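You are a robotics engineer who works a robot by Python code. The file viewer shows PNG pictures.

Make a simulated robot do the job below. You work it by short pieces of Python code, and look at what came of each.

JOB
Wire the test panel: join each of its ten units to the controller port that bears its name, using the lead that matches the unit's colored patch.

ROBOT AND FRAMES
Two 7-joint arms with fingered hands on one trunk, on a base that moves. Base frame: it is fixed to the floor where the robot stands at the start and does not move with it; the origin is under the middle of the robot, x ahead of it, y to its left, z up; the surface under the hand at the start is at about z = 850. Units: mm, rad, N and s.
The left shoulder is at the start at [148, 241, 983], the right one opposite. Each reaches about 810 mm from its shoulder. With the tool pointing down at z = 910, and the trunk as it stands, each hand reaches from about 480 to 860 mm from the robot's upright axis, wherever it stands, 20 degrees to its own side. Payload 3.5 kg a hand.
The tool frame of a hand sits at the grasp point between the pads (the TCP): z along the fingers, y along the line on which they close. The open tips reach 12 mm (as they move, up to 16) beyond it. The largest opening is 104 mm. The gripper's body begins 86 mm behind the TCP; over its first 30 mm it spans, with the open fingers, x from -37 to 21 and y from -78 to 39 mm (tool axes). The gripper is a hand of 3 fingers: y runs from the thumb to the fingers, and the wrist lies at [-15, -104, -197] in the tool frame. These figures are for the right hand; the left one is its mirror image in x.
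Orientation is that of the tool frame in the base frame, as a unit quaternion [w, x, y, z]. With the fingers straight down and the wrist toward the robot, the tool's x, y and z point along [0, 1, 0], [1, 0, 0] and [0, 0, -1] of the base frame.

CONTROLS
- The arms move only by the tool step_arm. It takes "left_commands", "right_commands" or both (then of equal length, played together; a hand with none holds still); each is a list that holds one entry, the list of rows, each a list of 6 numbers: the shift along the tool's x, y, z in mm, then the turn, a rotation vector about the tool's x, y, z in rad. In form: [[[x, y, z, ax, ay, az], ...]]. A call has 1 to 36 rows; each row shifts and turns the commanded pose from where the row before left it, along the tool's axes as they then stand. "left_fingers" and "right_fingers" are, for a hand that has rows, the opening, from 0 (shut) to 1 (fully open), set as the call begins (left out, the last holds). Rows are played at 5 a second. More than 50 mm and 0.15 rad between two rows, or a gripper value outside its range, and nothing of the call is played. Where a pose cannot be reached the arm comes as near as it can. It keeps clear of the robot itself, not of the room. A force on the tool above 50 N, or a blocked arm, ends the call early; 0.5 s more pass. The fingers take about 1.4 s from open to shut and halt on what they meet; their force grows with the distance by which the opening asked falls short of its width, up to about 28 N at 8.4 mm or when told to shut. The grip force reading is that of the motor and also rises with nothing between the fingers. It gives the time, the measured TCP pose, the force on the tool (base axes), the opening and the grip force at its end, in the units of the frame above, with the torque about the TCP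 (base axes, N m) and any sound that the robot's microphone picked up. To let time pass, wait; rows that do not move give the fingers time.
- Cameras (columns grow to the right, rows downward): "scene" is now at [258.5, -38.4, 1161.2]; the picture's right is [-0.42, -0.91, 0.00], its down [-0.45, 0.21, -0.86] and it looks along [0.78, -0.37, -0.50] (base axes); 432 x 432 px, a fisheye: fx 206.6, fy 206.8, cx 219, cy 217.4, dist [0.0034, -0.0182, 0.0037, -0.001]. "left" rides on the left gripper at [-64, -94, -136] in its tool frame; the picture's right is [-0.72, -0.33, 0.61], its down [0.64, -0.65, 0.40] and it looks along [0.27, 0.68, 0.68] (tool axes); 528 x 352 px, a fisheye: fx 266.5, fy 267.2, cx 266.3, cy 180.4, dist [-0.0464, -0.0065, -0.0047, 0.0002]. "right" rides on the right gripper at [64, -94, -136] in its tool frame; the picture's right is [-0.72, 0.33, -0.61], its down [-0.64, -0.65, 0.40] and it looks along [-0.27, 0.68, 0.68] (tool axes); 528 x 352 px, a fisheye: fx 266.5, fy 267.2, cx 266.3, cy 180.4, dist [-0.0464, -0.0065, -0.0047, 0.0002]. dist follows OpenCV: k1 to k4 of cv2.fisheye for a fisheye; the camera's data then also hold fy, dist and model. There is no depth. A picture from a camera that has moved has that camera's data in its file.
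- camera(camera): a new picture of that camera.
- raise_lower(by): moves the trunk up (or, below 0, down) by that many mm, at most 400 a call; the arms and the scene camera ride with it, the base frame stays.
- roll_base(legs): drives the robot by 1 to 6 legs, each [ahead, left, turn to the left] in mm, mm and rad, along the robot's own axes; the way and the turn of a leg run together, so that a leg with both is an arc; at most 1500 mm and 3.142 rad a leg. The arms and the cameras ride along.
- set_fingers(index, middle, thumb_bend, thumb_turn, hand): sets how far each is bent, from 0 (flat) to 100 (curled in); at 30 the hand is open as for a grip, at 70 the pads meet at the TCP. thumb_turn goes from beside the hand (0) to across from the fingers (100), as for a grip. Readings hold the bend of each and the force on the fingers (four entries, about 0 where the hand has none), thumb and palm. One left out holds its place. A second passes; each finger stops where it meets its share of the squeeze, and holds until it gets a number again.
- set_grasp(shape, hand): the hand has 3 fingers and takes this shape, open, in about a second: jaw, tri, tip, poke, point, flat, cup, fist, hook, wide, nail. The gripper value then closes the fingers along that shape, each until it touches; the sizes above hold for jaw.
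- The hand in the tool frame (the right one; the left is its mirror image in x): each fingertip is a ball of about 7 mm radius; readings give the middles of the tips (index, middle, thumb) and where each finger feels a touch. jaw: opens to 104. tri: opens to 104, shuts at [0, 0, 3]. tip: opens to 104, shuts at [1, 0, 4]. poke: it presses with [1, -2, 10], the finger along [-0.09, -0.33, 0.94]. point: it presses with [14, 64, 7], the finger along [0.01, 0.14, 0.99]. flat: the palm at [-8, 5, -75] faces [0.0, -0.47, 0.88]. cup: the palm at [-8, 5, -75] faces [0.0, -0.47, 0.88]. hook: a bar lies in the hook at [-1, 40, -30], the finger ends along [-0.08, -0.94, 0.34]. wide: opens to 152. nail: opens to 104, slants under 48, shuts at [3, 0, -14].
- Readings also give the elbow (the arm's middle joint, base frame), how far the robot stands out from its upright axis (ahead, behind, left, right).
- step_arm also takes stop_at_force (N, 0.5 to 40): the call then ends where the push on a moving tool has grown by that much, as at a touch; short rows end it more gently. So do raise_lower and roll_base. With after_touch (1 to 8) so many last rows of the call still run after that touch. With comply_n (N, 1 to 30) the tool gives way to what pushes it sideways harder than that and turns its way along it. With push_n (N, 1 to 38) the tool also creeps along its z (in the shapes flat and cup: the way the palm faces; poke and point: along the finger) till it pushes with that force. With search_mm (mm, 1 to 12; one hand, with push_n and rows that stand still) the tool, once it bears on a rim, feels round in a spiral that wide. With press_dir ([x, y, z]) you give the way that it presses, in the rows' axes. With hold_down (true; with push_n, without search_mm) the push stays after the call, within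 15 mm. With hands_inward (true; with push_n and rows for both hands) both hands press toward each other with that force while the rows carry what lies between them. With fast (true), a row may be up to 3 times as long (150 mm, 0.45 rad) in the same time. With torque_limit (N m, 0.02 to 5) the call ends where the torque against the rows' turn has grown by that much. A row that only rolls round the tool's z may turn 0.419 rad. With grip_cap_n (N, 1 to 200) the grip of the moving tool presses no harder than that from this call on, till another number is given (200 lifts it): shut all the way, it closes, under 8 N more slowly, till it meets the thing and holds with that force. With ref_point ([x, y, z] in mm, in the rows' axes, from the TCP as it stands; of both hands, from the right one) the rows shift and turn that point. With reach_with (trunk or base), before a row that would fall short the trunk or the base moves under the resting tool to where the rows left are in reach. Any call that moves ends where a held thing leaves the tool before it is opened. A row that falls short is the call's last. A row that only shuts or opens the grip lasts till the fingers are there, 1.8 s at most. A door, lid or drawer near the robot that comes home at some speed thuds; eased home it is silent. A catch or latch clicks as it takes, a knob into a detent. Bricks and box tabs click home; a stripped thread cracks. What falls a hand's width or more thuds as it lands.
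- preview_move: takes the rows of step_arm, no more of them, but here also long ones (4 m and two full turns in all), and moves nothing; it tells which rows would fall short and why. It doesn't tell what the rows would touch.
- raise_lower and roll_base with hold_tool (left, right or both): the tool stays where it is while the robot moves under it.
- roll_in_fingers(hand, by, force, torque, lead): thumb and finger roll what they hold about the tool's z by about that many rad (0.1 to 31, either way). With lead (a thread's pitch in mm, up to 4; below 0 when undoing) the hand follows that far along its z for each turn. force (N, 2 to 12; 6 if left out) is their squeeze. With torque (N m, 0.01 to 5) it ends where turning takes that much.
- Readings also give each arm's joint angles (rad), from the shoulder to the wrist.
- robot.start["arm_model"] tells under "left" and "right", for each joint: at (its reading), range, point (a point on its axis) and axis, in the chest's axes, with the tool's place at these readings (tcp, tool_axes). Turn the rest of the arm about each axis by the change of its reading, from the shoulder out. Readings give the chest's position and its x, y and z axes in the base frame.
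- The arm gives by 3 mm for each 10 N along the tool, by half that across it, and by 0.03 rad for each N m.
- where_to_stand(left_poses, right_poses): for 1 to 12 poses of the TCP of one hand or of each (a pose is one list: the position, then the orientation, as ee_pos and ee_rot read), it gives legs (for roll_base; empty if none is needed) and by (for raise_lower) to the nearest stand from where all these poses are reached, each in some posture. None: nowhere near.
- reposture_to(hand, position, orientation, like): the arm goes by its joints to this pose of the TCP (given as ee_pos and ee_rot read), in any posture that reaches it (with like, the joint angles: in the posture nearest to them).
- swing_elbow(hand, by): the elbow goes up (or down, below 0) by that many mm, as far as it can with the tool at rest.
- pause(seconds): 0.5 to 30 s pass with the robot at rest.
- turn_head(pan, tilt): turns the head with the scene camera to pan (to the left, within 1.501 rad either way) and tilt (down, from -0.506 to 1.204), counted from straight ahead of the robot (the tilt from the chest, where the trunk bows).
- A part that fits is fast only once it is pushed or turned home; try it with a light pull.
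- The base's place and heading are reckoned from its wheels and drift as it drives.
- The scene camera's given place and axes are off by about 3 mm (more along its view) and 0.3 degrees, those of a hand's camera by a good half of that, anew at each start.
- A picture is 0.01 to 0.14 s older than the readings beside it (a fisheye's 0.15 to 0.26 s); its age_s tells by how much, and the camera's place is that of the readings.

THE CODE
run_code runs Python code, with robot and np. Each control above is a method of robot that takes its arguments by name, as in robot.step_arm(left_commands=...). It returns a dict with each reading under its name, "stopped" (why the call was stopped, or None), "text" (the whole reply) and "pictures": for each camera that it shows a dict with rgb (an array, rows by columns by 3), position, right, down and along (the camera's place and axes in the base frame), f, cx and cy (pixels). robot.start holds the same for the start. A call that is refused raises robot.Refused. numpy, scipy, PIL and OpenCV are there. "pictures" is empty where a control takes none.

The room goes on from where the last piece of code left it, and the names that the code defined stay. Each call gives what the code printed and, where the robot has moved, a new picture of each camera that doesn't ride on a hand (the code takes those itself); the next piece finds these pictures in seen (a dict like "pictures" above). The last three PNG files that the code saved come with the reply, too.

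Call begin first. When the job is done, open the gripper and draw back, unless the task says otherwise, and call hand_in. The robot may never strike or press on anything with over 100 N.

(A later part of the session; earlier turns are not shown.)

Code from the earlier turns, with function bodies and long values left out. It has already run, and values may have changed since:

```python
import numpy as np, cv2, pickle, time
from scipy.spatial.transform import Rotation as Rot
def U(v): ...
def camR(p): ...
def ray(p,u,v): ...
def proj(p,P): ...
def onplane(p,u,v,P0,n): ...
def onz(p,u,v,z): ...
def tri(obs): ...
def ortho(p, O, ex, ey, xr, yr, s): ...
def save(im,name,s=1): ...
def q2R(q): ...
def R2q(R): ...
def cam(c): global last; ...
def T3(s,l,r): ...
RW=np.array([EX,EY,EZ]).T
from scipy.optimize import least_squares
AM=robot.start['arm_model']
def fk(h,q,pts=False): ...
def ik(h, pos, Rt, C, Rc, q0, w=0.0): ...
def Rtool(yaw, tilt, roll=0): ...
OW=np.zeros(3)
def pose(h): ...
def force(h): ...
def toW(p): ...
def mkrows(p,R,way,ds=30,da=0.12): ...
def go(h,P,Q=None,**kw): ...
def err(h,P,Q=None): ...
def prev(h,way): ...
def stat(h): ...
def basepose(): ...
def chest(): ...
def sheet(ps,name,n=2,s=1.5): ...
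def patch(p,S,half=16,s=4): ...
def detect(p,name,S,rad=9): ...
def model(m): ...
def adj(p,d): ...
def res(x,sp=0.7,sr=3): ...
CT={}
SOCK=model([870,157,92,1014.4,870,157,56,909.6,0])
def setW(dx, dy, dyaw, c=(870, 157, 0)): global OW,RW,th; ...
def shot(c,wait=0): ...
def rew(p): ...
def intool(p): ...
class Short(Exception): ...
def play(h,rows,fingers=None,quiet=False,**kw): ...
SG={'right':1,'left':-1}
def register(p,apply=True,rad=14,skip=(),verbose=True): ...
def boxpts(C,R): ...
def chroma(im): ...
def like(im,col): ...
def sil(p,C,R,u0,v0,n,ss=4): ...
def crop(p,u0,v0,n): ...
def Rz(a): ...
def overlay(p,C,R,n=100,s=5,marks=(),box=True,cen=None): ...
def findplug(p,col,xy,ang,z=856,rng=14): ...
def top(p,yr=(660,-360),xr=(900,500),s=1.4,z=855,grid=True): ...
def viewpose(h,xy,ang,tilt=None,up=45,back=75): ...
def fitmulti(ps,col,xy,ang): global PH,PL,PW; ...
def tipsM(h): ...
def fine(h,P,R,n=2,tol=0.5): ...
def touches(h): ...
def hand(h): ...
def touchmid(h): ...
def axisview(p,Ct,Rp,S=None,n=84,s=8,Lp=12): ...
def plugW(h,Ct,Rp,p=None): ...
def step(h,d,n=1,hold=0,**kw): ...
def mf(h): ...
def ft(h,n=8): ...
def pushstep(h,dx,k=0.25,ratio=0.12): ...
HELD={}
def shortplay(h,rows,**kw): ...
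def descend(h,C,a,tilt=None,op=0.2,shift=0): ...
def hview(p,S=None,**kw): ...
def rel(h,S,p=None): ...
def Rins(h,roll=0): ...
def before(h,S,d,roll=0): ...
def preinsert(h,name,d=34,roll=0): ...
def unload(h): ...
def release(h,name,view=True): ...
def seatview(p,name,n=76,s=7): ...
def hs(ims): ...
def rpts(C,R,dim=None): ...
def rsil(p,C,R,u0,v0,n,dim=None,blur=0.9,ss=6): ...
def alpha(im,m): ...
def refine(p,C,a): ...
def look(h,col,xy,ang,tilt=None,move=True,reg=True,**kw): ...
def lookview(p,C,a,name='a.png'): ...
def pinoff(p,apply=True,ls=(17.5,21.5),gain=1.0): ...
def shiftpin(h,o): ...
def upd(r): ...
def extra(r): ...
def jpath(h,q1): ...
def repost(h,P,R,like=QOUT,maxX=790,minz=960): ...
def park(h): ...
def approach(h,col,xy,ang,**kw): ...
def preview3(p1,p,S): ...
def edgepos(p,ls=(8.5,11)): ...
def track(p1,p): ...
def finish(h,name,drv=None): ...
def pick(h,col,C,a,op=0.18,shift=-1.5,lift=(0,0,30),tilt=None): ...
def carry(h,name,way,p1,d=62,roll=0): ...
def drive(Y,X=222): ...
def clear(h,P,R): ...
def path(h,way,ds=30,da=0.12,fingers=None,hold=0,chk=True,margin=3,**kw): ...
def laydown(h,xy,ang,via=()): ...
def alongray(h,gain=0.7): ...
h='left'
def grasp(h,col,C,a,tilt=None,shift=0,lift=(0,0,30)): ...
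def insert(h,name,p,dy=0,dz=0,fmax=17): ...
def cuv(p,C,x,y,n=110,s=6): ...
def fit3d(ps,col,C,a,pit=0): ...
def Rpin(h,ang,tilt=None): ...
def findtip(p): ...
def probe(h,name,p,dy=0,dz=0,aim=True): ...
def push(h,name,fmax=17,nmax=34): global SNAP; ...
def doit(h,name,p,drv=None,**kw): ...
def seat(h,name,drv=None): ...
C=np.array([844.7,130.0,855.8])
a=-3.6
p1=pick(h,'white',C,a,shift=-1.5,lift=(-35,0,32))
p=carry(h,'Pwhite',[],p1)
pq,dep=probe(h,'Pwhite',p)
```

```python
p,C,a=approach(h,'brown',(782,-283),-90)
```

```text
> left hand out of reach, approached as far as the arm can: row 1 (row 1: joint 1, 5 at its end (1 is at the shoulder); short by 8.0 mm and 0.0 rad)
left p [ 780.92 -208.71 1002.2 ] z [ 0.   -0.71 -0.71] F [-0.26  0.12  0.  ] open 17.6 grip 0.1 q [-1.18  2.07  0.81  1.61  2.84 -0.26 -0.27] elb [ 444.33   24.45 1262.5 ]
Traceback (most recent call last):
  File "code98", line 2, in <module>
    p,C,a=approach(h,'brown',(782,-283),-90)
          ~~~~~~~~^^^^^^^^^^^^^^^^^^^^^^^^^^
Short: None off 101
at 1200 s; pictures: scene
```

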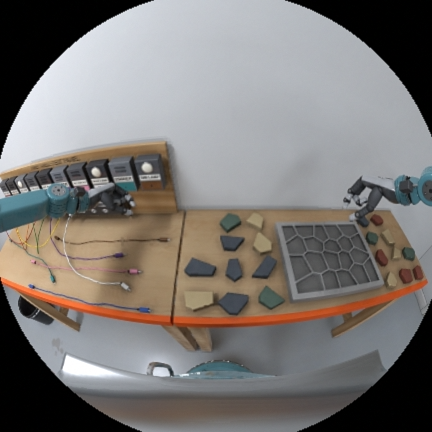

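```python
lib29=r'''
def ik(h,pos,Rt,C,Rc,q0,w=0.0,wl=0.01):
    p=Rc.T@(np.array(pos)-C); Rr=Rc.T@Rt
    lo,hi=np.array(AM[h]['range']).T; mid=(lo+hi)/2; half=(hi-lo)/2
    def f(q):
        a,b=fk(h,q)
        return np.r_[(a-p),300*Rot.from_matrix(b@Rr.T).as_rotvec(),w*((q-mid)/half)**3,wl*(q-q0)*[1,2,1,0,0.3,0.3,0.3]]
    s=least_squares(f,np.clip(q0,lo+1e-3,hi-1e-3),bounds=(lo,hi),max_nfev=80)
    e=f(s.x)
    return s.x,np.linalg.norm(e[:6]),np.min(np.minimum(s.x-lo,hi-s.x))
QOUT=np.array([0.6,0.8,-0.4,2.0,1.0,-1.3,0.8])
def repost(h,P,R,like=None,maxX=800,minz=960):
    like=QOUT if like is None else like
    C,Rc=chest(); q,e,m=ik(h,P,R,C,Rc,np.array(like),w=1.0,wl=2.0); Pp=jpath(h,q)
    print('repost',q,'err %.1f'%e,'Xmax %.0f zmin %.0f'%(Pp[:,0].max(),Pp[:,2].min()))
    assert e<3 and Pp[:,0].max()<maxX and Pp[:,2].min()>minz
    r=upd(robot.reposture_to(hand=h,position=[float(v) for v in RW@np.array(P,float)+OW],orientation=R2q(RW@R),like=[float(v) for v in q]))
    if r['stopped']: raise Short(r['stopped'])
def park(h):
    bx,by,_=basepose(); p,R=pose(h); T=np.array([bx+470,by-SG[h]*300,1100.])
    if p[0]>765 or p[2]<1040: go(h,[min(p[0],760),p[1],max(p[2],1060)],R,chk=False)
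    repost(h,T,Rtool(0,SG[h]*35))
'''
exec(lib29)
go(h,[700,-200,1100],Rpin(h,-90),chk=False); stat(h)
park(h); stat(h); park('right'); stat('right')
p,C,a=approach(h,'brown',(782,-283),-90)
```

```text
left p [ 702.43 -199.24 1098.1 ] z [ 0.   -0.71 -0.71] F [ 0.59 -0.74 -0.3 ] open 17.6 grip 0.0 q [-0.38  1.9   0.26  1.99  2.37 -0.34  0.3 ] elb [ 354.5    56.51 1316.4 ]
repost [ 0.51  0.89  0.11  2.01  1.33 -1.47  0.65] err 0.0 Xmax 703 zmin 1096
left p [ 693.99 -170.28 1100.7 ] z [-0.01 -0.57 -0.82] F [-0.25 -0.2   0.2 ] open 17.6 grip 0.1 q [ 0.5   1.14 -0.06  2.01  1.48 -1.22  0.7 ] elb [ 355.14   43.97 1127.  ]
repost [ 0.51  0.89  0.12  2.    1.34 -1.48  0.64] err 0.0 Xmax 695 zmin 1092
right p [ 695.23 -771.25 1100.7 ] z [-0.    0.58 -0.82] F [0.47 0.17 0.3 ] open 23.0 grip 0.0 q [ 0.5   1.06  0.    1.99  1.44 -1.29  0.67] elb [ 363.38 -971.83 1109.7 ]
register n=3 [-0.1   0.21  0.61 -0.32] rms 0.04
brown [ 780.45 -284.07  855.8 ] ang -90.6 q -0.03 [24.86 11.43] cost 153
left p [ 783.76 -207.67  901.  ] z [ 0.   -0.71 -0.71] F [-0.28 -0.1  -0.5 ] open 17.6 grip 0.1 q [ 0.49  0.69 -0.28  1.42  1.4  -0.91  0.19] elb [ 398.81  -42.39 1023.8 ]
at 1208 s; pictures: scene, a.png
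```

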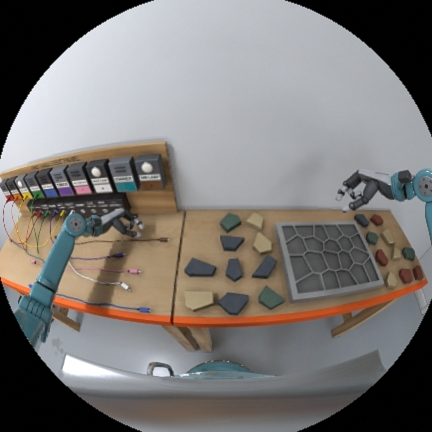

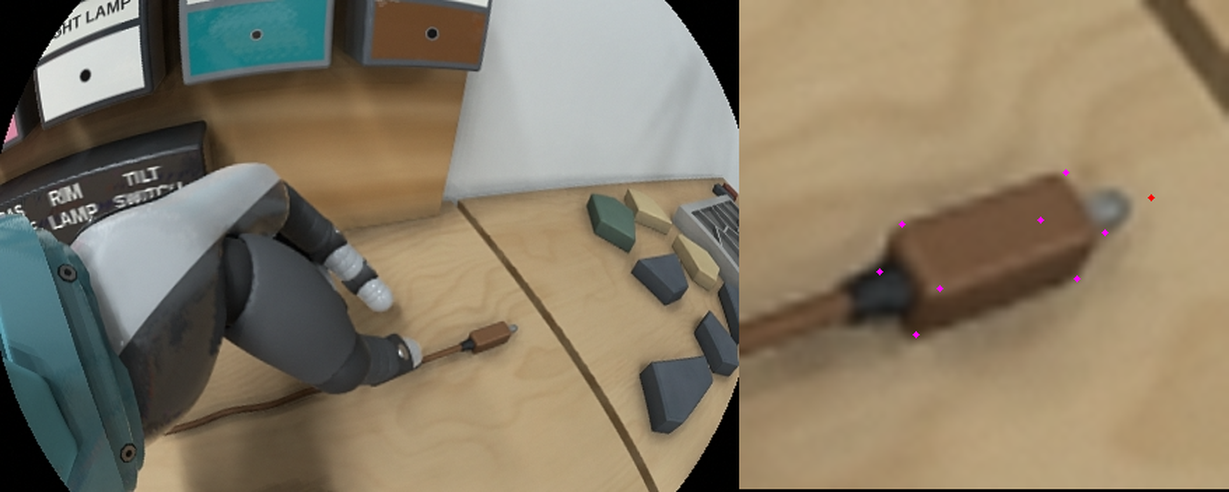

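```python
p1=pick(h,'brown',C,a); findtip(p1)
p=carry(h,'Ubrown',[([785,-330,950],Rpin(h,-90)),([785,-440,1025],Rpin(h,-90)),([770,-350,1055],Rpin(h,-45)),([780,-275,1035],Rpin(h,-8))],p1)
```

```text
down: M-want [-1.78 -0.09  1.05] F [-0.78 -0.5   0.8 ] touch None stopped
open 9.7 grip 5.2 tips [-1.3, 9.5, 4.1] [-0.7, -13.8, 2.6] touch [[-1.7, 5.0, 3.5], None, [-0.3, -7.7, 4.2]] ff [4.3, 0.0, 0.0, 0.0, 5.0, 0.1] F [0.28 0.1  1.3 ]
open 8.3 grip 10.5 tips [-0.4, 8.6, 3.9] [-0.2, -12.1, 2.5] touch [[-1.5, 5.2, 3.9], None, [-0.9, -7.8, 3.0]] ff [8.7, 0.0, 0.0, 0.0, 8.8, 0.1] F [-0.05 -0.44  0.2 ]
Ct [ 0.99 -1.    6.61] touchmid [-1.25 -1.    3.58]
pin offset 1.08 width 4.8
tip at 22.1
register n=4 [-0.05 -0.   -0.52  0.16] rms 0.13
register n=3 [ 0.81  0.85  0.11 -0.95] rms 0.05
rel cam [-34.04  -0.06  -0.74] arm [-34.19  -1.4   -1.03]
open 7.8 grip 10.6 tips [-0.4, 8.6, 3.9] [-1.0, -12.1, 3.2] touch [[-1.3, 5.6, 4.0], None, [-1.7, -6.7, 3.0]] ff [9.6, 0.0, 0.0, 0.0, 9.6, 0.0] F [ 1.24 -0.19 -0.6 ]
left p [ 831.79 -256.51 1019.3 ] z [ 0.71  0.   -0.7 ] F [ 1.24 -0.19 -0.6 ] open 7.8 grip 10.6 q [ 0.75  0.07 -0.52  1.68 -0.58 -1.83  2.04] elb [ 481.7  -222.85 1009.1 ]
in-hand shift -0.70
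at 1244 s; pictures: scene, a.png
```

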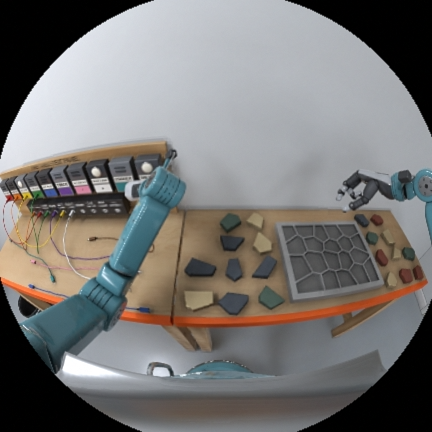

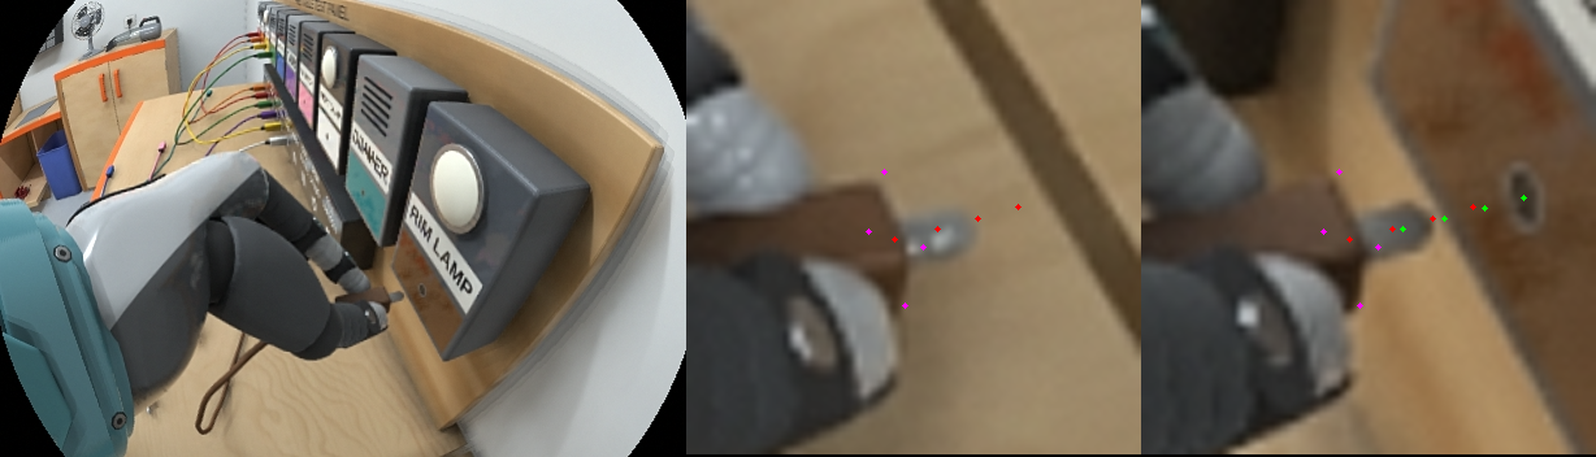

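```python
shiftpin(h,0.3)
s_=doit(h,'Ubrown',p,drv=170)
```

```text
hole seen at [-0.04  0.14] 0.88
aim [-34.04   0.32  -0.67]
probe 1.9:[-0.5  0.1 -0.3] 1.9:[-0.6 -0.  -0.4] 2.2:[-2.   0.8  0. ] 2.8:[-2.1  0.1  0. ] 3.0:[-2.3  0.4 -0. ] 2.9:[-4.5  0.1  0.2]
depth 2.9
  !! heard: snap 1262.8
-18.2:5 -16.7:7 -15.8:8 -15.4:10 -14.9:11 -15.9:12 -15.6:14 -11.8:11 -11.5:12 -11.5:12 -11.2:13 -10.7:15 -10.7:15
end [-10.69  -1.96   0.76] [-15.16  -0.27   0.77] lat [-0.67 -0.4 ] touchmid [-1.3  -1.35  2.7 ]
open 6.0 grip 26.3 tips [-0.1, 9.5, 3.7] [-1.0, -10.2, 1.8] touch [[-0.8, 5.9, 4.2], None, [-0.4, -7.4, 2.8]] ff [24.6, 0.0, 0.0, 0.0, 25.1, 0.0] F [-15.02  -0.26   1.2 ]
register: too few 0
repost [ 0.51  0.89  0.12  2.01  1.33 -1.48  0.65] err 0.0 Xmax 778 zmin 1050
base [216.77 165.3    0.01]
at 1290 s; pictures: scene, t.png, b.png
```

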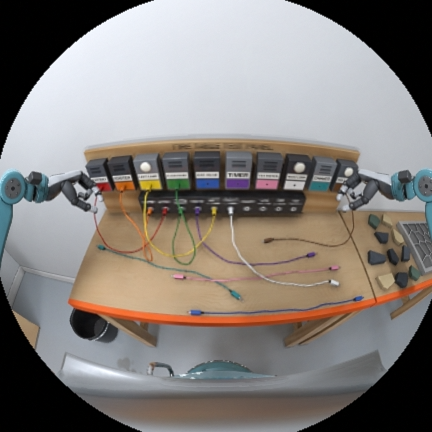

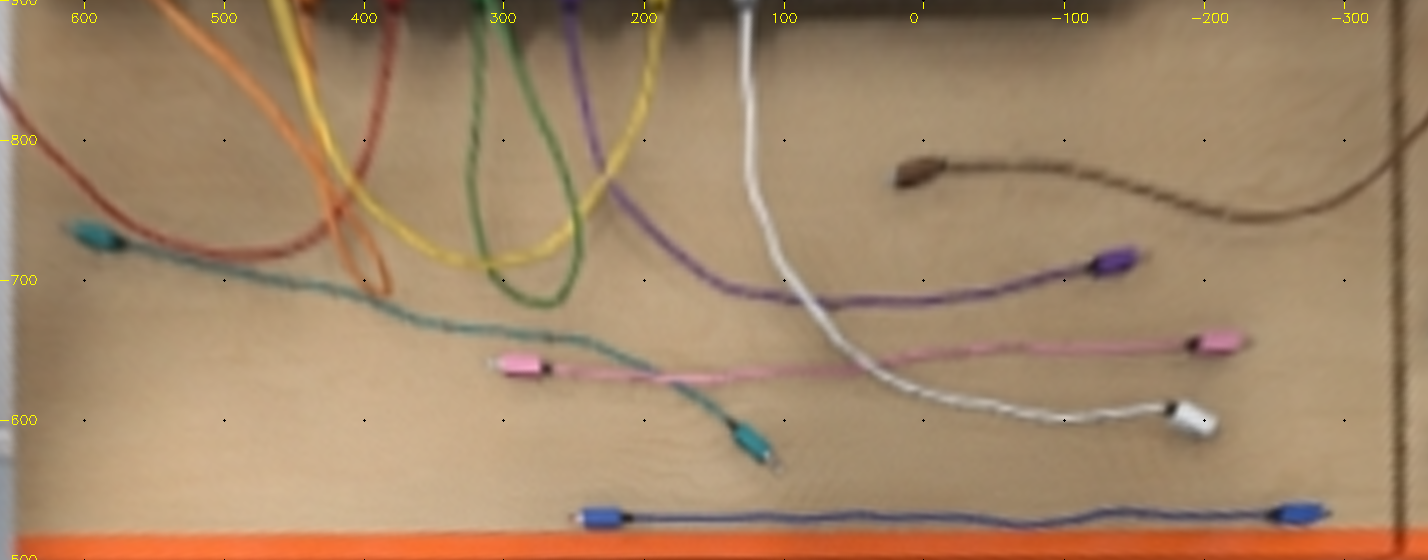

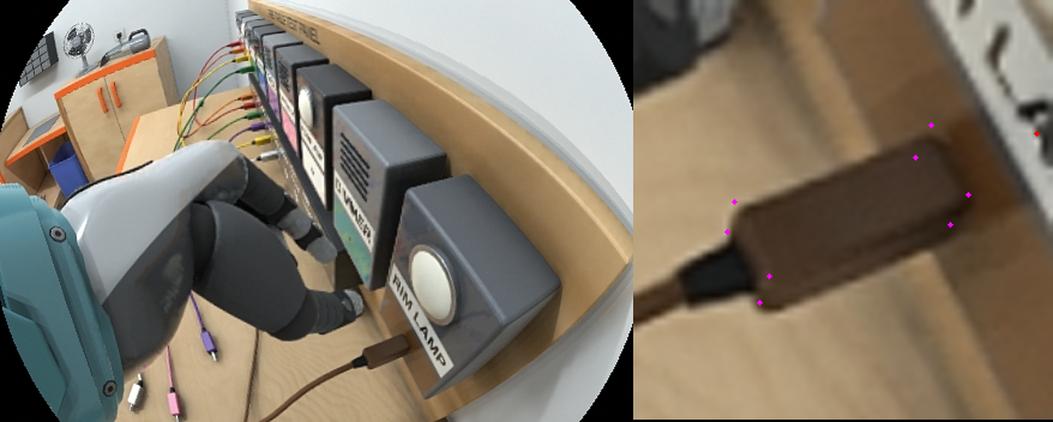

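```python
h='right'
p,C,a=approach(h,'brown',(775,5),104,back=64,up=48)
```

```text
register n=6 [-3.91  3.66  0.95  1.04] rms 0.15
brown [775.83   8.08 855.8 ] ang 108.9 q -0.87 [24.7  9.9] cost 87
right p [797.57 -59.44 904.3 ] z [-0.17  0.69 -0.71] F [ 0.38  0.14 -0.4 ] open 20.9 grip 0.0 q [ 0.7   0.55 -0.32  1.15  1.47 -1.12 -0.09] elb [ 452.66 -226.12 1034.3 ]
at 1295 s; pictures: scene, a.png
```

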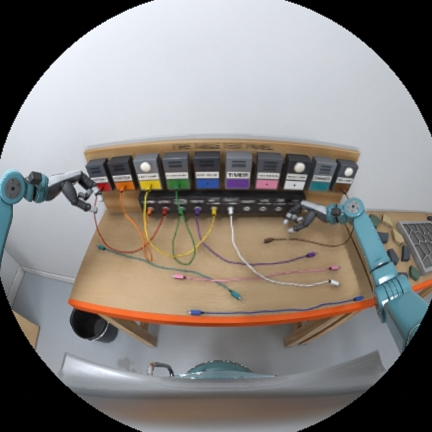

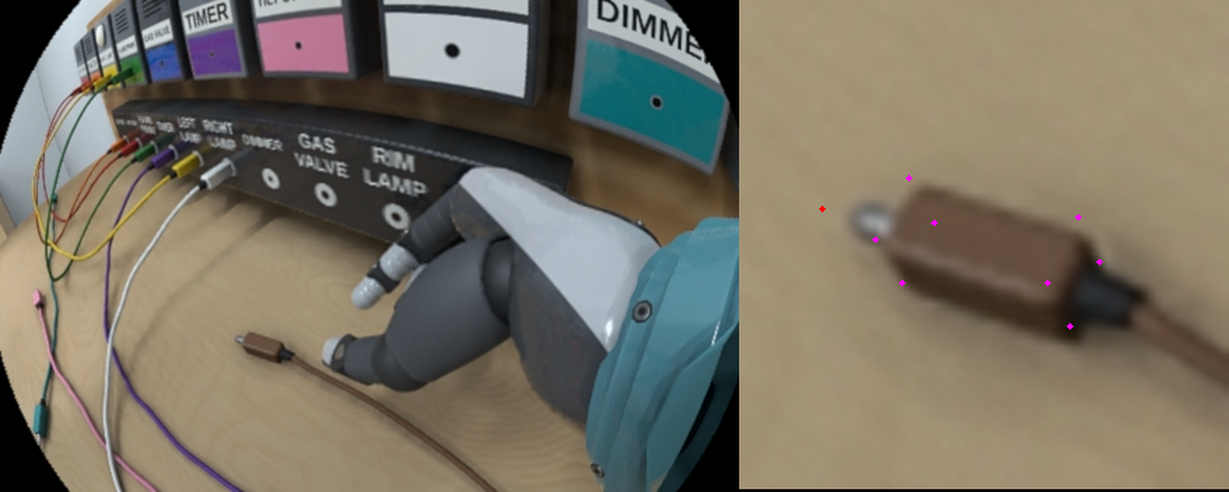

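```python
def manual(p,C,tip,boot):
    t=onz(*cuv(p,C,tip[0]-739,tip[1],70,7),856); b=onz(*cuv(p,C,boot[0]-739,boot[1],70,7),856); d=U(t-b)
    print('tip',t,'boot',b,'len %.1f'%np.linalg.norm(t-b)); return (t+b)/2-d*0.5,np.degrees(np.arctan2(d[1],d[0]))
C2,a2=manual(p,C,(856,215),(1134,309)); print(C2,a2)
C=np.array([C2[0],C2[1],855.8]); a=a2
p1=pick(h,'brown',C,a); findtip(p1)
p=carry(h,'Pbrown',[([775,-5,925],Rpin(h,70)),([785,-35,925],Rpin(h,15))],p1)
```

```text
tip [769.23  28.22 856.  ] boot [780.16 -14.72 856.  ] len 44.3
[774.82   6.26 856.  ] 104.27950670912563
down: M-want [-2.86 -1.52 -0.42] F [-0.33 -0.55  0.6 ] touch [None, None, [-5.4, -19.4, 11.3]] stopped
open 9.9 grip 4.4 tips [0.9, 11.5, 4.1] [-0.8, -11.6, 3.3] touch [[0.3, 6.3, 4.6], None, [-0.5, -7.3, 3.4]] ff [4.1, 0.1, 0.1, 0.0, 4.4, 0.0] F [-0.23  0.34  0.1 ]
open 8.4 grip 10.3 tips [0.8, 10.0, 4.1] [0.0, -11.5, 3.1] touch [[0.2, 6.4, 3.5], None, [1.4, -6.1, 2.9]] ff [10.3, 0.0, 0.0, 0.1, 10.4, 0.0] F [ 0.75  0.27 -0.4 ]
Ct [-0.99  0.07  6.61] touchmid [0.98 0.07 3.25]
pin offset 1.50 width 4.7
tip at 22.1
register n=5 [-0.14 -0.17 -0.43  0.69] rms 0.15
register n=5 [-0.12  1.17 -0.73 -1.65] rms 0.19
rel cam [-32.89  -1.48  -0.84] arm [-33.88  -1.1   -0.1 ]
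open 8.4 grip 10.2 tips [0.8, 10.0, 4.1] [0.0, -11.5, 3.1] touch [[0.7, 6.0, 3.7], None, [1.2, -6.1, 2.1]] ff [10.4, 0.1, 0.0, 0.0, 10.3, 0.1] F [ 0.96 -0.29 -0.5 ]
right p [832.15 -41.3  915.7 ] z [ 0.71  0.   -0.71] F [ 0.96 -0.29 -0.5 ] open 8.4 grip 10.2 q [ 0.62  0.07 -0.56  1.48 -0.62 -1.61  2.24] elb [448.79 -78.9  983.7 ]
in-hand shift 0.10
at 1318 s; pictures: scene, a.png
```

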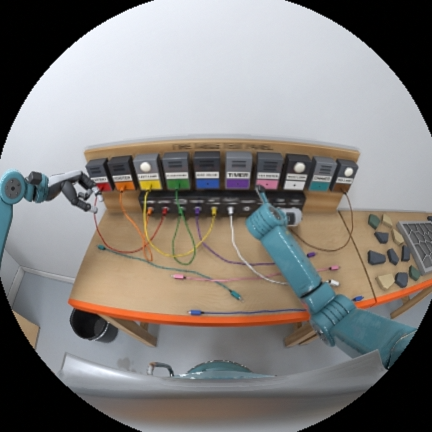

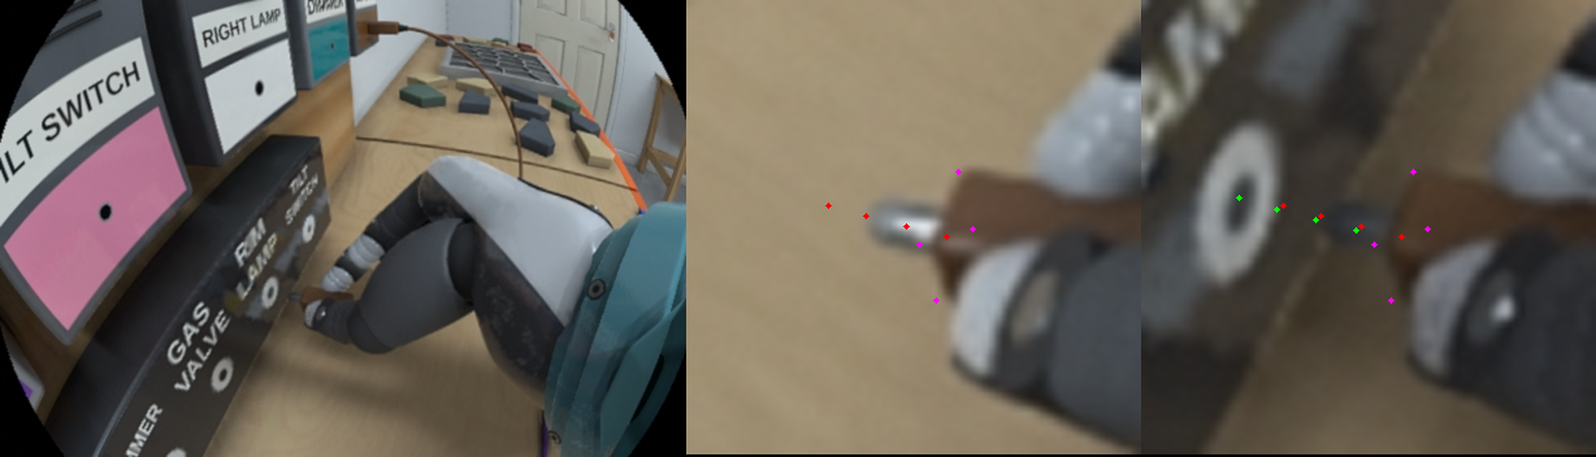

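```python
lib30=r'''
def turnfix(h,o):
    # the pin's offset o (already applied as a shift) is put down to a turn about the plug's middle
    H=HELD[h]; Ct,Rp=H['Ct'],H['Rp']; v=U(Ct+Rp[:,0]*20-CT[h]['position']); n=U(np.cross(v,Rp[:,0])); n*=np.sign(n[1])*-1
    H['Ct']=Ct-o*n; H['Rp']=Rot.from_rotvec(np.cross(Rp[:,0],n)*o/19.5).as_matrix()@Rp
'''
exec(lib30)
turnfix(h,1.3)
p=preinsert(h,'Pbrown')
s_=doit(h,'Pbrown',p,drv=-290)
```

```text
register n=4 [ 0.02 -0.   -0.25 -0.06] rms 0.19
register n=5 [ 1.15 -0.64 -0.23  1.03] rms 0.19
rel cam [-34.98  -1.31   0.99] arm [-33.83   1.17   1.74]
hole seen at [0.35 0.11] 0.72
aim [-34.98  -1.66   0.88]
probe 1.7:[-0.9 -1.8 -0.7] 0.5:[-2.2 -0.8  0.2] 2.5:[-3.8 -0.2  1. ]
depth 2.9
  !! heard: snap 1338.0
-18.6:4 -17.7:5 -17.2:7 -15.7:8 -15.2:9 -15.6:10 -15.6:10 -13.7:9 -12.5:9 -11.4:10 -11.6:11 -11.3:13 -11.1:15 -11.0:15
end [-10.98   1.34   1.11] [-14.77   0.26  -0.11] lat [-0.6   0.38] touchmid [1.15 0.25 3.85]
open 5.9 grip 25.8 tips [1.2, 10.0, 4.2] [-0.2, -9.9, 1.7] touch [[0.6, 6.1, 3.6], None, [0.8, -6.9, 3.3]] ff [25.6, 0.0, 0.0, 0.1, 26.1, 0.0] F [-15.07   1.68  -0.1 ]
register n=4 [-0.47  1.   -0.39  1.27] rms 0.11
repost [ 0.5   0.89  0.14  2.01  1.34 -1.49  0.65] err 0.0 Xmax 767 zmin 1021
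base [ 215.87 -300.72   -0.01]
at 1365 s; pictures: scene, t.png, b.png
```

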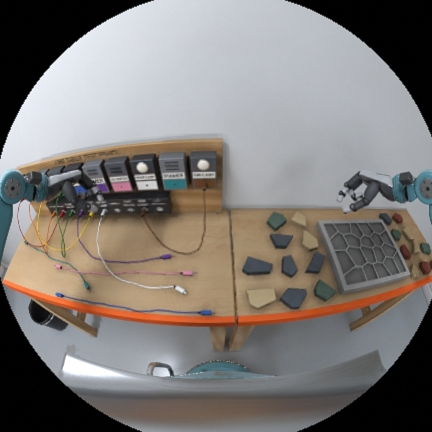

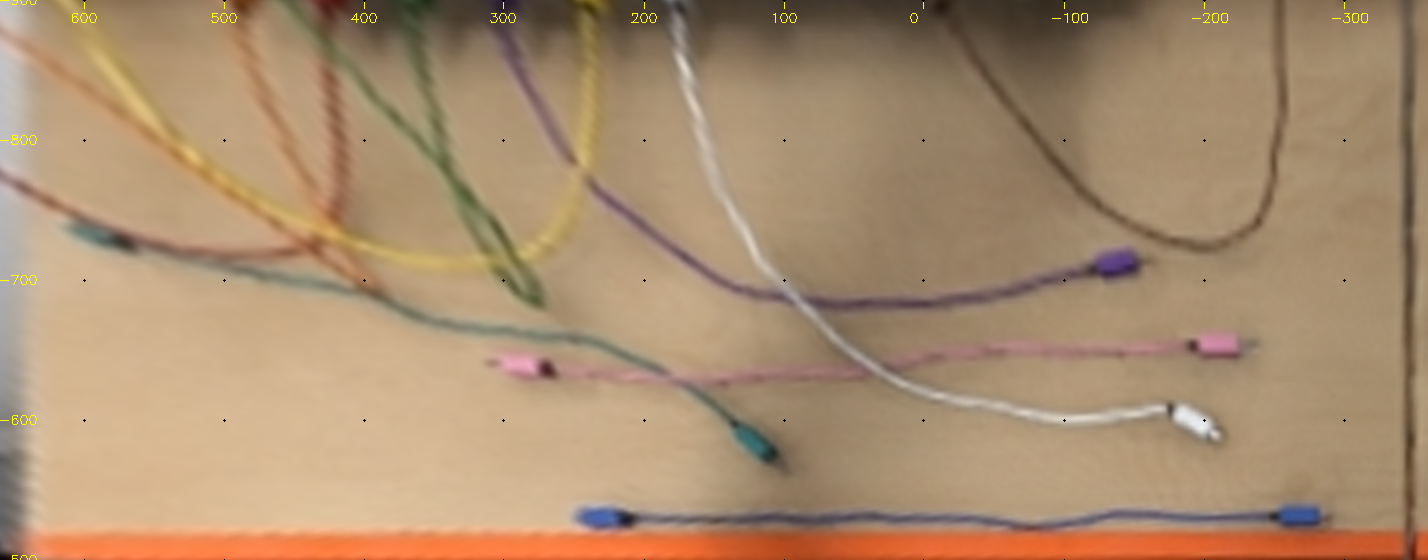

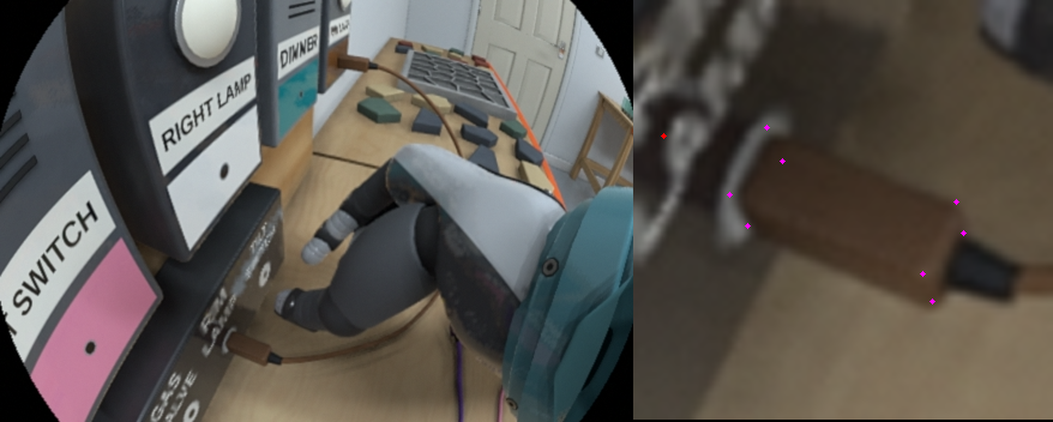

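```python
h='left'
p,C,a=approach(h,'pink',(653,-210),-90)
```

```text
register n=4 [-1.91 -3.43 -0.46 -1.71] rms 0.03
pink [ 651.91 -206.77  855.8 ] ang -90.9 q 0.83 [26.44 11.69] cost 91
left p [ 656.46 -134.06  904.  ] z [ 0.   -0.7  -0.71] F [-0.08  0.82  0.5 ] open 20.7 grip 0.0 q [ 0.09  0.79 -0.31  2.07  0.95 -0.76  0.77] elb [ 308.6   148.26 1013.7 ]
at 1369 s; pictures: scene, a.png
```

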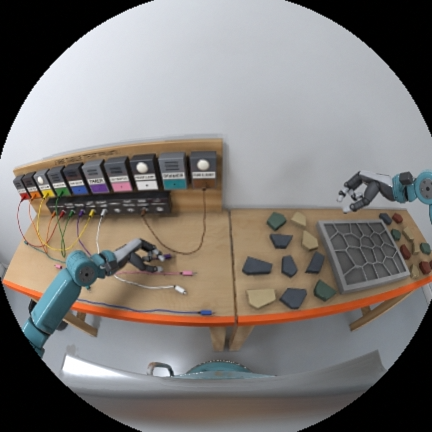

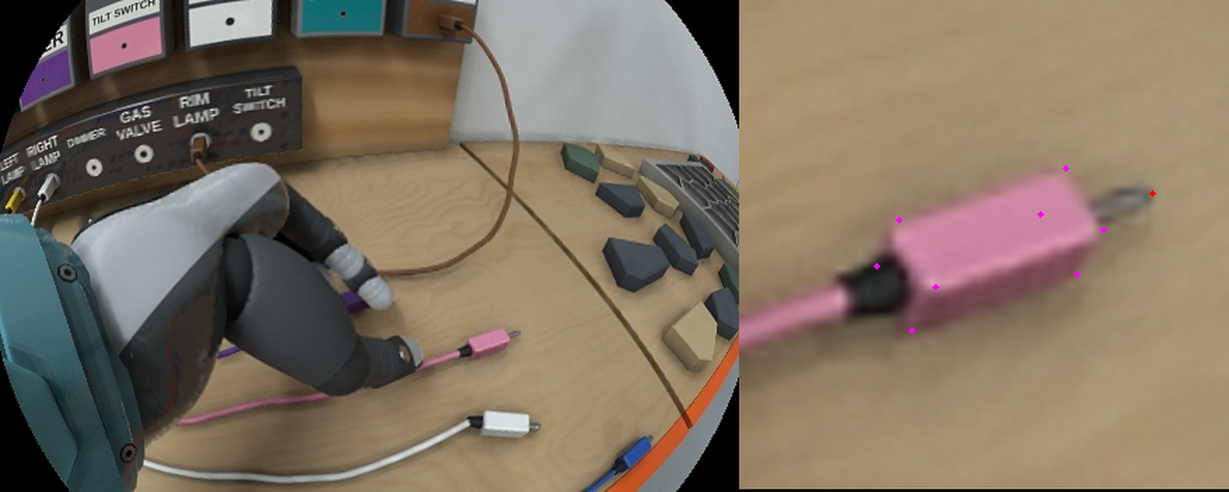

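```python
p1=pick(h,'pink',C,a,lift=(0,5,30)); findtip(p1)
p=carry(h,'Ppink',[([680,-180,945],Rpin(h,-75)),([750,-120,950],Rpin(h,-25))],p1)
```

```text
down: M-want [-2.84  0.34  0.44] F [ 0.3  -0.53  0.8 ] touch [[5.7, 17.3, 12.3], None, [5.2, -18.8, 12.0]] stopped
open 9.0 grip 4.5 tips [-1.5, 11.4, 4.0] [-0.9, -12.0, 2.8] touch [[-1.0, 6.5, 4.3], None, [0.4, -7.9, 5.2]] ff [4.6, 0.1, 0.0, 0.0, 6.2, 0.1] F [-0.44 -0.26  1.3 ]
open 8.4 grip 10.0 tips [-1.1, 9.7, 3.9] [-0.8, -11.2, 3.1] touch [[-0.3, 5.2, 4.9], None, [-1.8, -6.0, 2.6]] ff [9.7, 0.0, 0.0, 0.0, 9.6, 0.0] F [0.82 0.08 0.2 ]
Ct [ 0.99 -0.13  6.61] touchmid [-1.2  -0.13  3.42]
pin offset 0.75 width 3.5
tip at 29.8
register n=6 [-0.01  0.    1.1   0.08] rms 0.12
register n=5 [-0.49 -0.16  0.18  2.25] rms 0.16
rel cam [-34.05  -0.1    1.49] arm [-33.16  -0.85   0.93]
open 7.4 grip 9.9 tips [-1.1, 9.7, 3.9] [-0.8, -11.2, 3.1] touch [[-0.7, 5.7, 3.9], None, [-0.9, -6.1, 3.5]] ff [9.6, 0.1, 0.1, 0.0, 9.5, 0.1] F [ 0.24  0.83 -0.3 ]
left p [832.83 -95.12 916.3 ] z [ 0.71  0.01 -0.7 ] F [ 0.24  0.83 -0.3 ] open 7.4 grip 9.9 q [ 0.62  0.06 -0.55  1.48 -0.64 -1.62  2.25] elb [446.73 -56.74 981.5 ]
in-hand shift -0.20
at 1395 s; pictures: scene, a.png
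```

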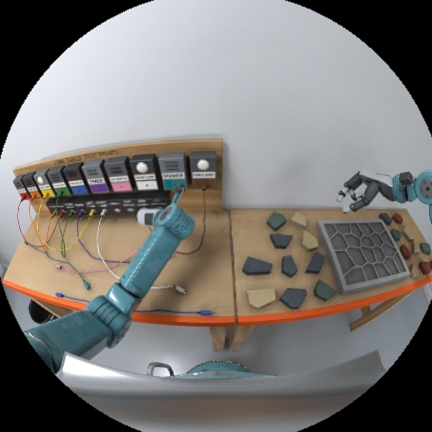

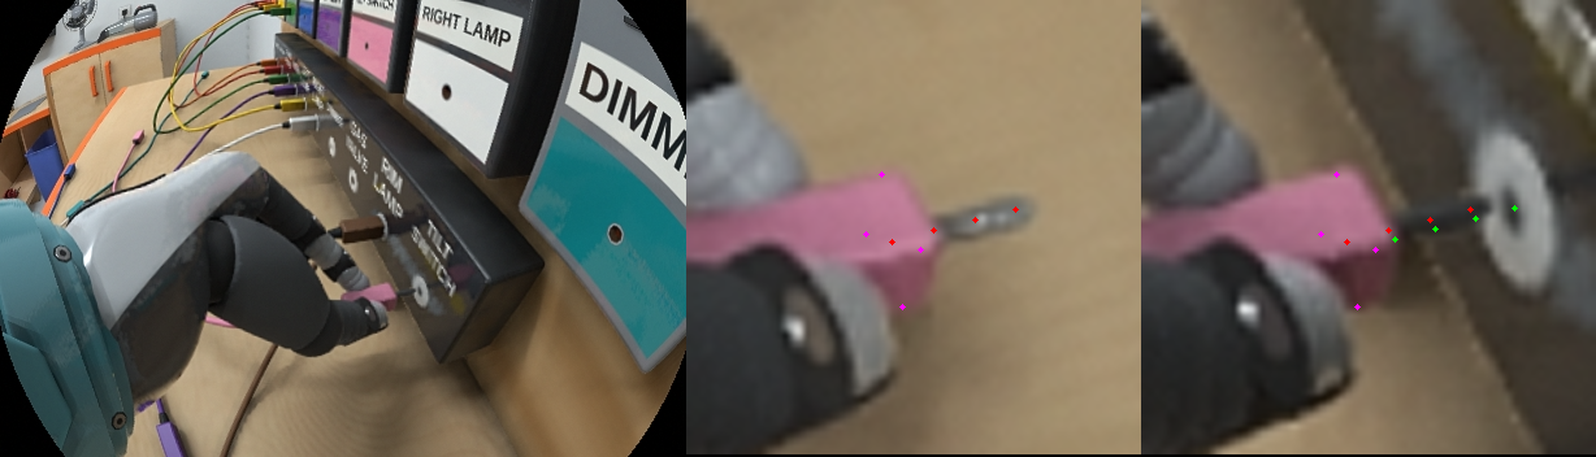

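```python
s_=doit(h,'Ppink',p)
```

```text
hole seen at [-0.04  0.32] 0.72
aim [-34.05   0.11   1.28]
probe 1.4:[-0.7 -0.  -0.2] 1.9:[-2.1 -0.3 -0.1] 3.4:[-3.5  0.5 -0.1]
depth 4.3
  !! heard: snap 1412.6
-24.4:3 -23.2:3 -23.1:3 -22.0:5 -20.8:6 -20.3:8 -20.0:9 -20.0:9 -19.6:10 -19.5:10 -17.0:9 -16.9:8 -16.1:10 -15.8:12 -15.7:13 -15.5:14 -14.5:15
end [-14.51  -1.31   0.01] [-15.14  -0.29   0.8 ] lat [-1.16 -0.5 ] touchmid [-1.05  0.05  3.25]
open 5.9 grip 25.6 tips [-1.3, 9.1, 3.3] [-0.8, -9.8, 2.6] touch [[-0.6, 5.7, 4.4], None, [-0.6, -5.9, 3.4]] ff [25.5, 0.0, 0.1, 0.1, 26.1, 0.1] F [-15.58  -0.68   0.4 ]
register n=4 [ 0.43  0.63  0.23 -3.43] rms 0.14
repost [ 0.49  0.89  0.16  2.02  1.34 -1.49  0.65] err 0.0 Xmax 766 zmin 1017
at 1439 s; pictures: scene, t.png, b.png
```

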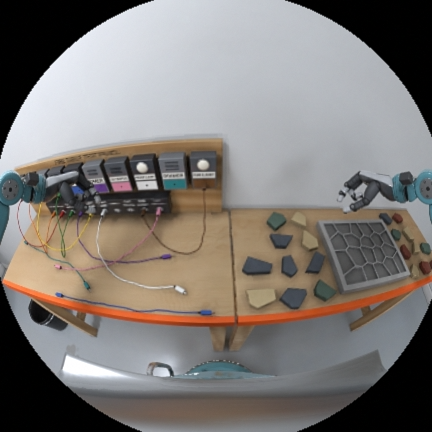

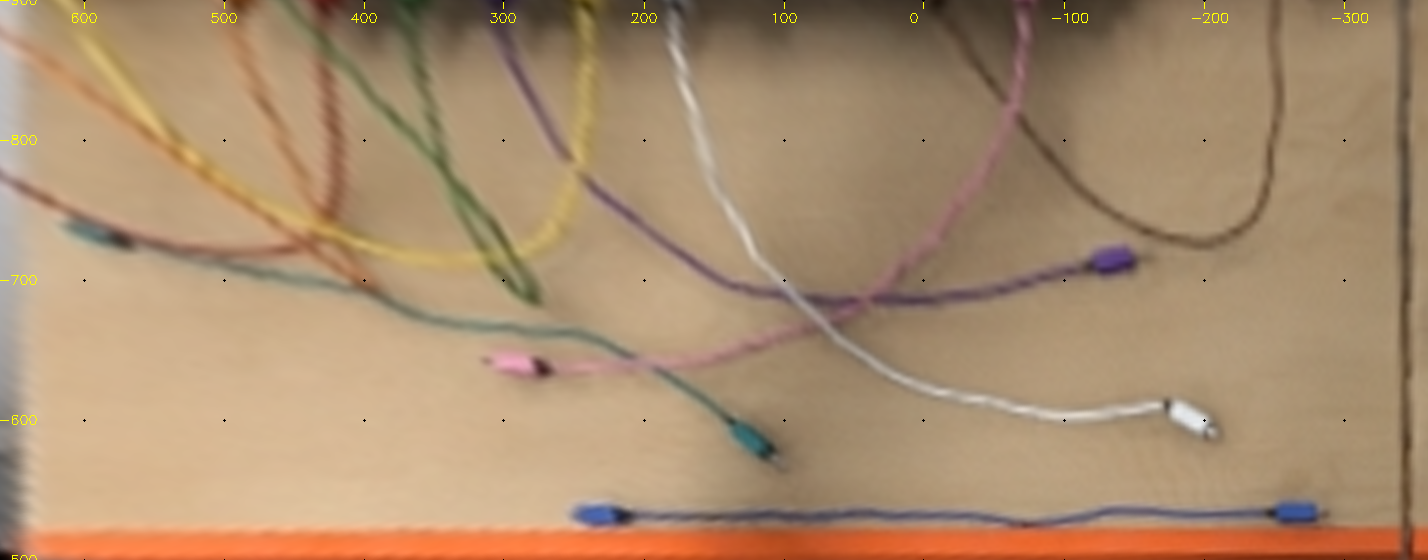

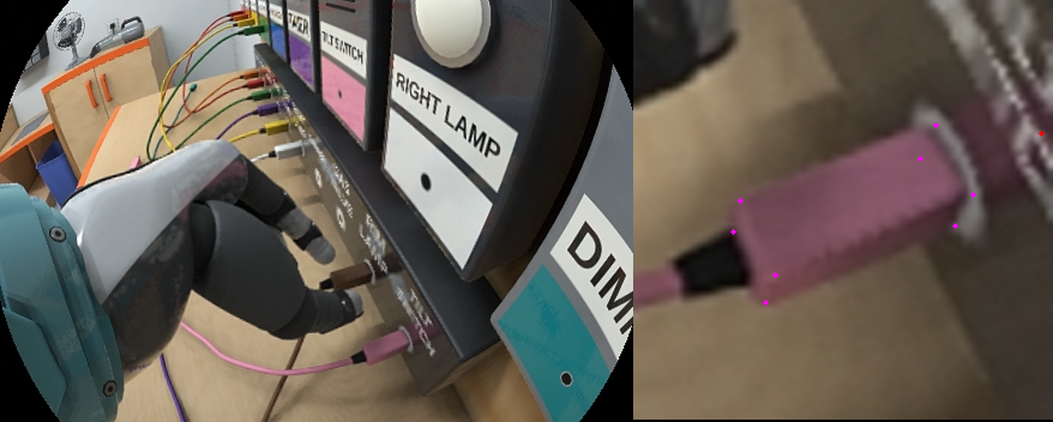

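```python
p,C,a=approach(h,'white',(600,-188),-120)
```

```text
register n=2 [-0.11 -1.11 -0.06  0.27] rms 0.03
white [ 597.57 -190.87  855.8 ] ang -120.2 q 0.86 [25.89 11.84] cost 173
left p [ 637.36 -119.72  902.4 ] z [-0.35 -0.61 -0.71] F [-0.18  0.79  0.7 ] open 20.2 grip 0.0 q [ 0.32  0.78 -0.35  1.76  1.62 -1.09 -0.03] elb [ 354.9   147.28 1022.6 ]
at 1443 s; pictures: scene, a.png
```

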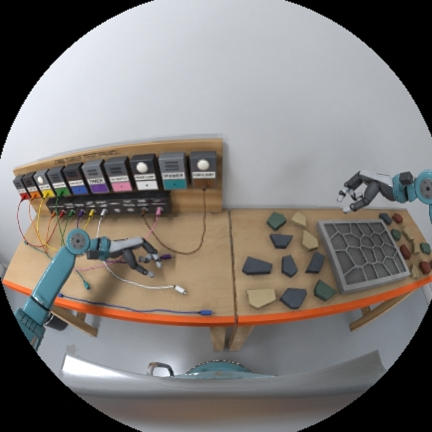

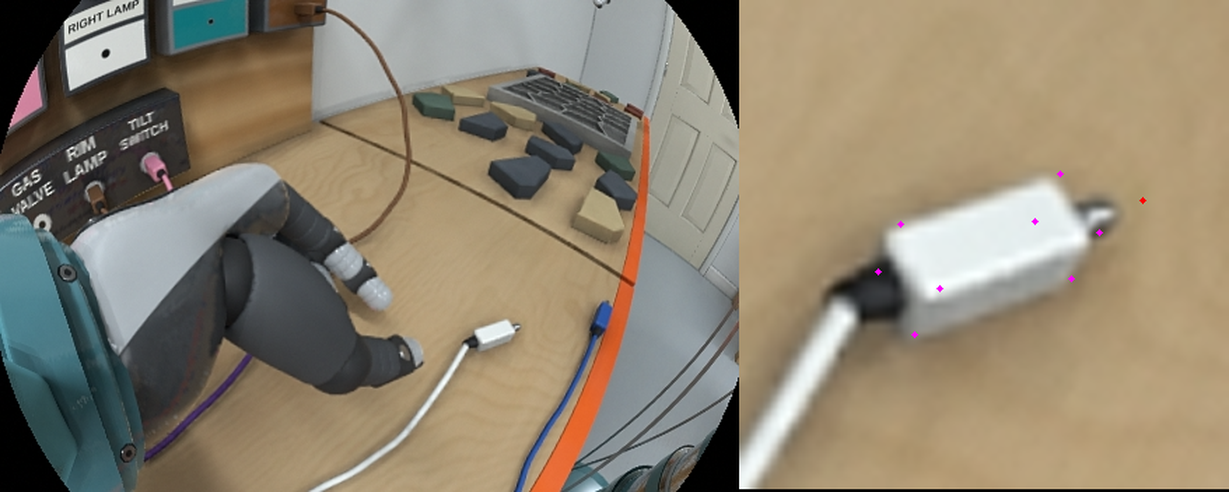

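```python
p1=pick(h,'white',C,a,lift=(5,8,30)); findtip(p1)
p=carry(h,'Uwhite',[([650,-140,960],Rpin(h,-95)),([720,-100,1040],Rpin(h,-45)),([775,-80,1035],Rpin(h,-8))],p1)
```

```text
down: M-want [ 0.13 -0.78 -0.27] F [-1.27  0.29  0.6 ] touch [None, None, [6.2, -19.3, 12.6]] stopped
open 7.7 grip 4.9 tips [-0.8, 9.8, 4.0] [-0.1, -12.9, 3.4] touch [[-0.7, 5.5, 4.1], None, [-0.2, -7.4, 2.7]] ff [4.8, 0.0, 0.0, 0.0, 4.7, 0.0] F [0.15 0.16 0.5 ]
open 6.1 grip 11.0 tips [-0.6, 9.0, 3.9] [-0.6, -11.7, 3.1] touch [[-0.5, 5.5, 4.0], None, [-0.1, -6.8, 3.0]] ff [9.8, 0.1, 0.0, 0.0, 9.9, 0.0] F [ 0.32  0.01 -0.2 ]
Ct [ 0.99 -1.12  6.61] touchmid [-0.6  -1.12  3.38]
pin offset 1.26 width 4.3
tip at 20.4
register n=6 [ 0.01  0.    0.6  -0.02] rms 0.21
register n=3 [-0.91 -0.9   0.85  1.58] rms 0.02
rel cam [-32.39   1.3    0.02] arm [-32.54   2.99  -1.47]
open 6.1 grip 10.6 tips [-0.6, 9.0, 3.9] [-2.3, -12.0, 2.9] touch [[-1.0, 5.5, 4.1], None, [-1.1, -6.7, 3.6]] ff [9.3, 0.1, 0.1, 0.1, 9.3, 0.0] F [ 0.31  0.32 -0.4 ]
left p [ 833.49  -67.85 1019.  ] z [ 0.71  0.   -0.71] F [ 0.31  0.32 -0.4 ] open 6.1 grip 10.6 q [ 0.74  0.08 -0.46  1.69 -0.58 -1.81  1.99] elb [ 478.23  -44.05 1005.2 ]
in-hand shift -0.80
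at 1472 s; pictures: scene, a.png
```

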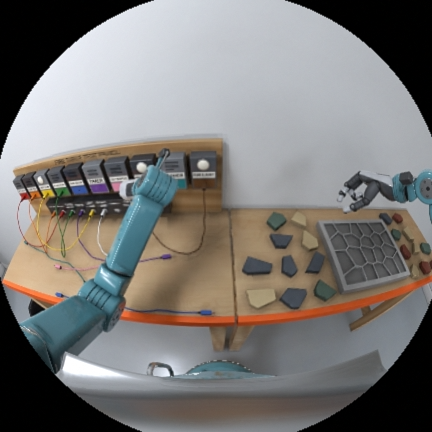

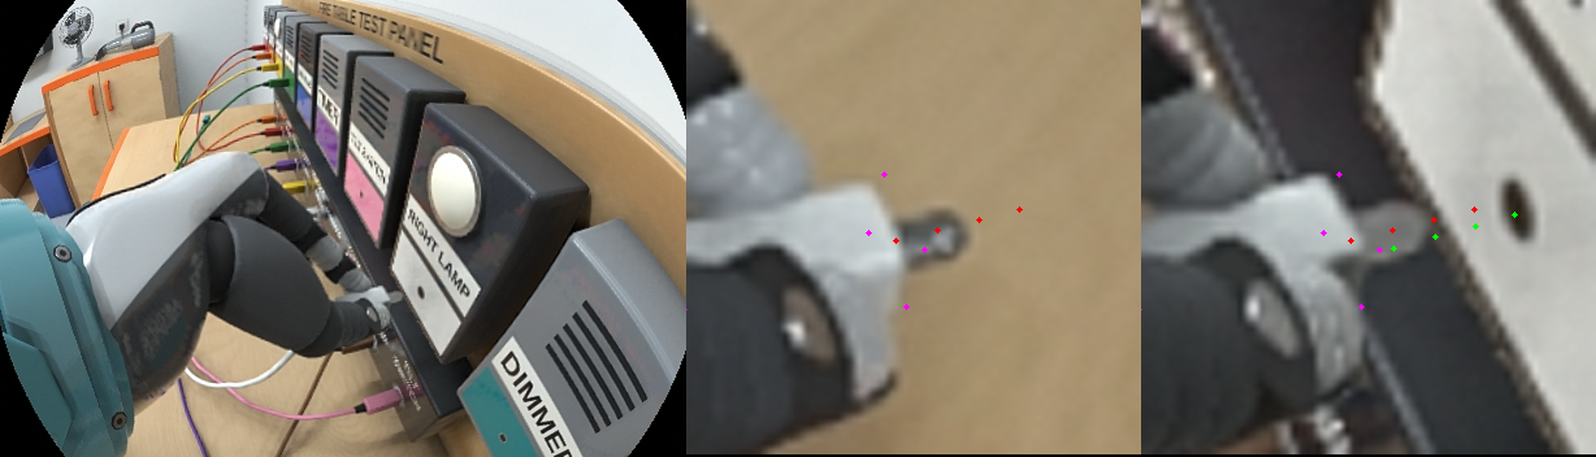

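```python
HELD[h]['tip']=21.3
s_=doit(h,'Uwhite',p,drv=270)
```

```text
hole seen at [0.   0.85] 0.94
aim [-32.39   1.97  -0.4 ]
probe 1.8:[-0.5  0.2  0.2] 2.3:[-1.8  0.4  0.4] 3.5:[-2.5  0.4  0.4] 3.6:[-1.8  0.6  0.3] 4.2:[-1.9  0.   0.1] 5.2:[-3.   0.6  0.7]
depth 5.6
  !! heard: snap 1491.4
-16.0:5 -16.2:7 -14.2:8 -13.8:9 -13.7:11 -13.4:12 -11.1:10 -10.3:9 -10.0:10 -10.2:12 -9.6:14 -9.9:15
end [-9.89 -1.46  1.54] [-14.58  -0.44   1.2 ] lat [-1.49  0.94] touchmid [-0.85  0.05  3.2 ]
open 6.0 grip 25.8 tips [-1.3, 8.9, 4.3] [0.1, -10.3, 3.5] touch [[-0.8, 6.0, 4.1], None, [0.5, -6.2, 2.6]] ff [26.5, 0.1, 0.0, 0.0, 26.7, 0.0] F [-14.33  -0.05   1.  ]
register: too few 1
repost [ 0.49  0.89  0.15  2.02  1.34 -1.49  0.65] err 0.0 Xmax 776 zmin 1052
base [228.01 254.96  -0.02]
at 1516 s; pictures: scene, t.png, b.png
```

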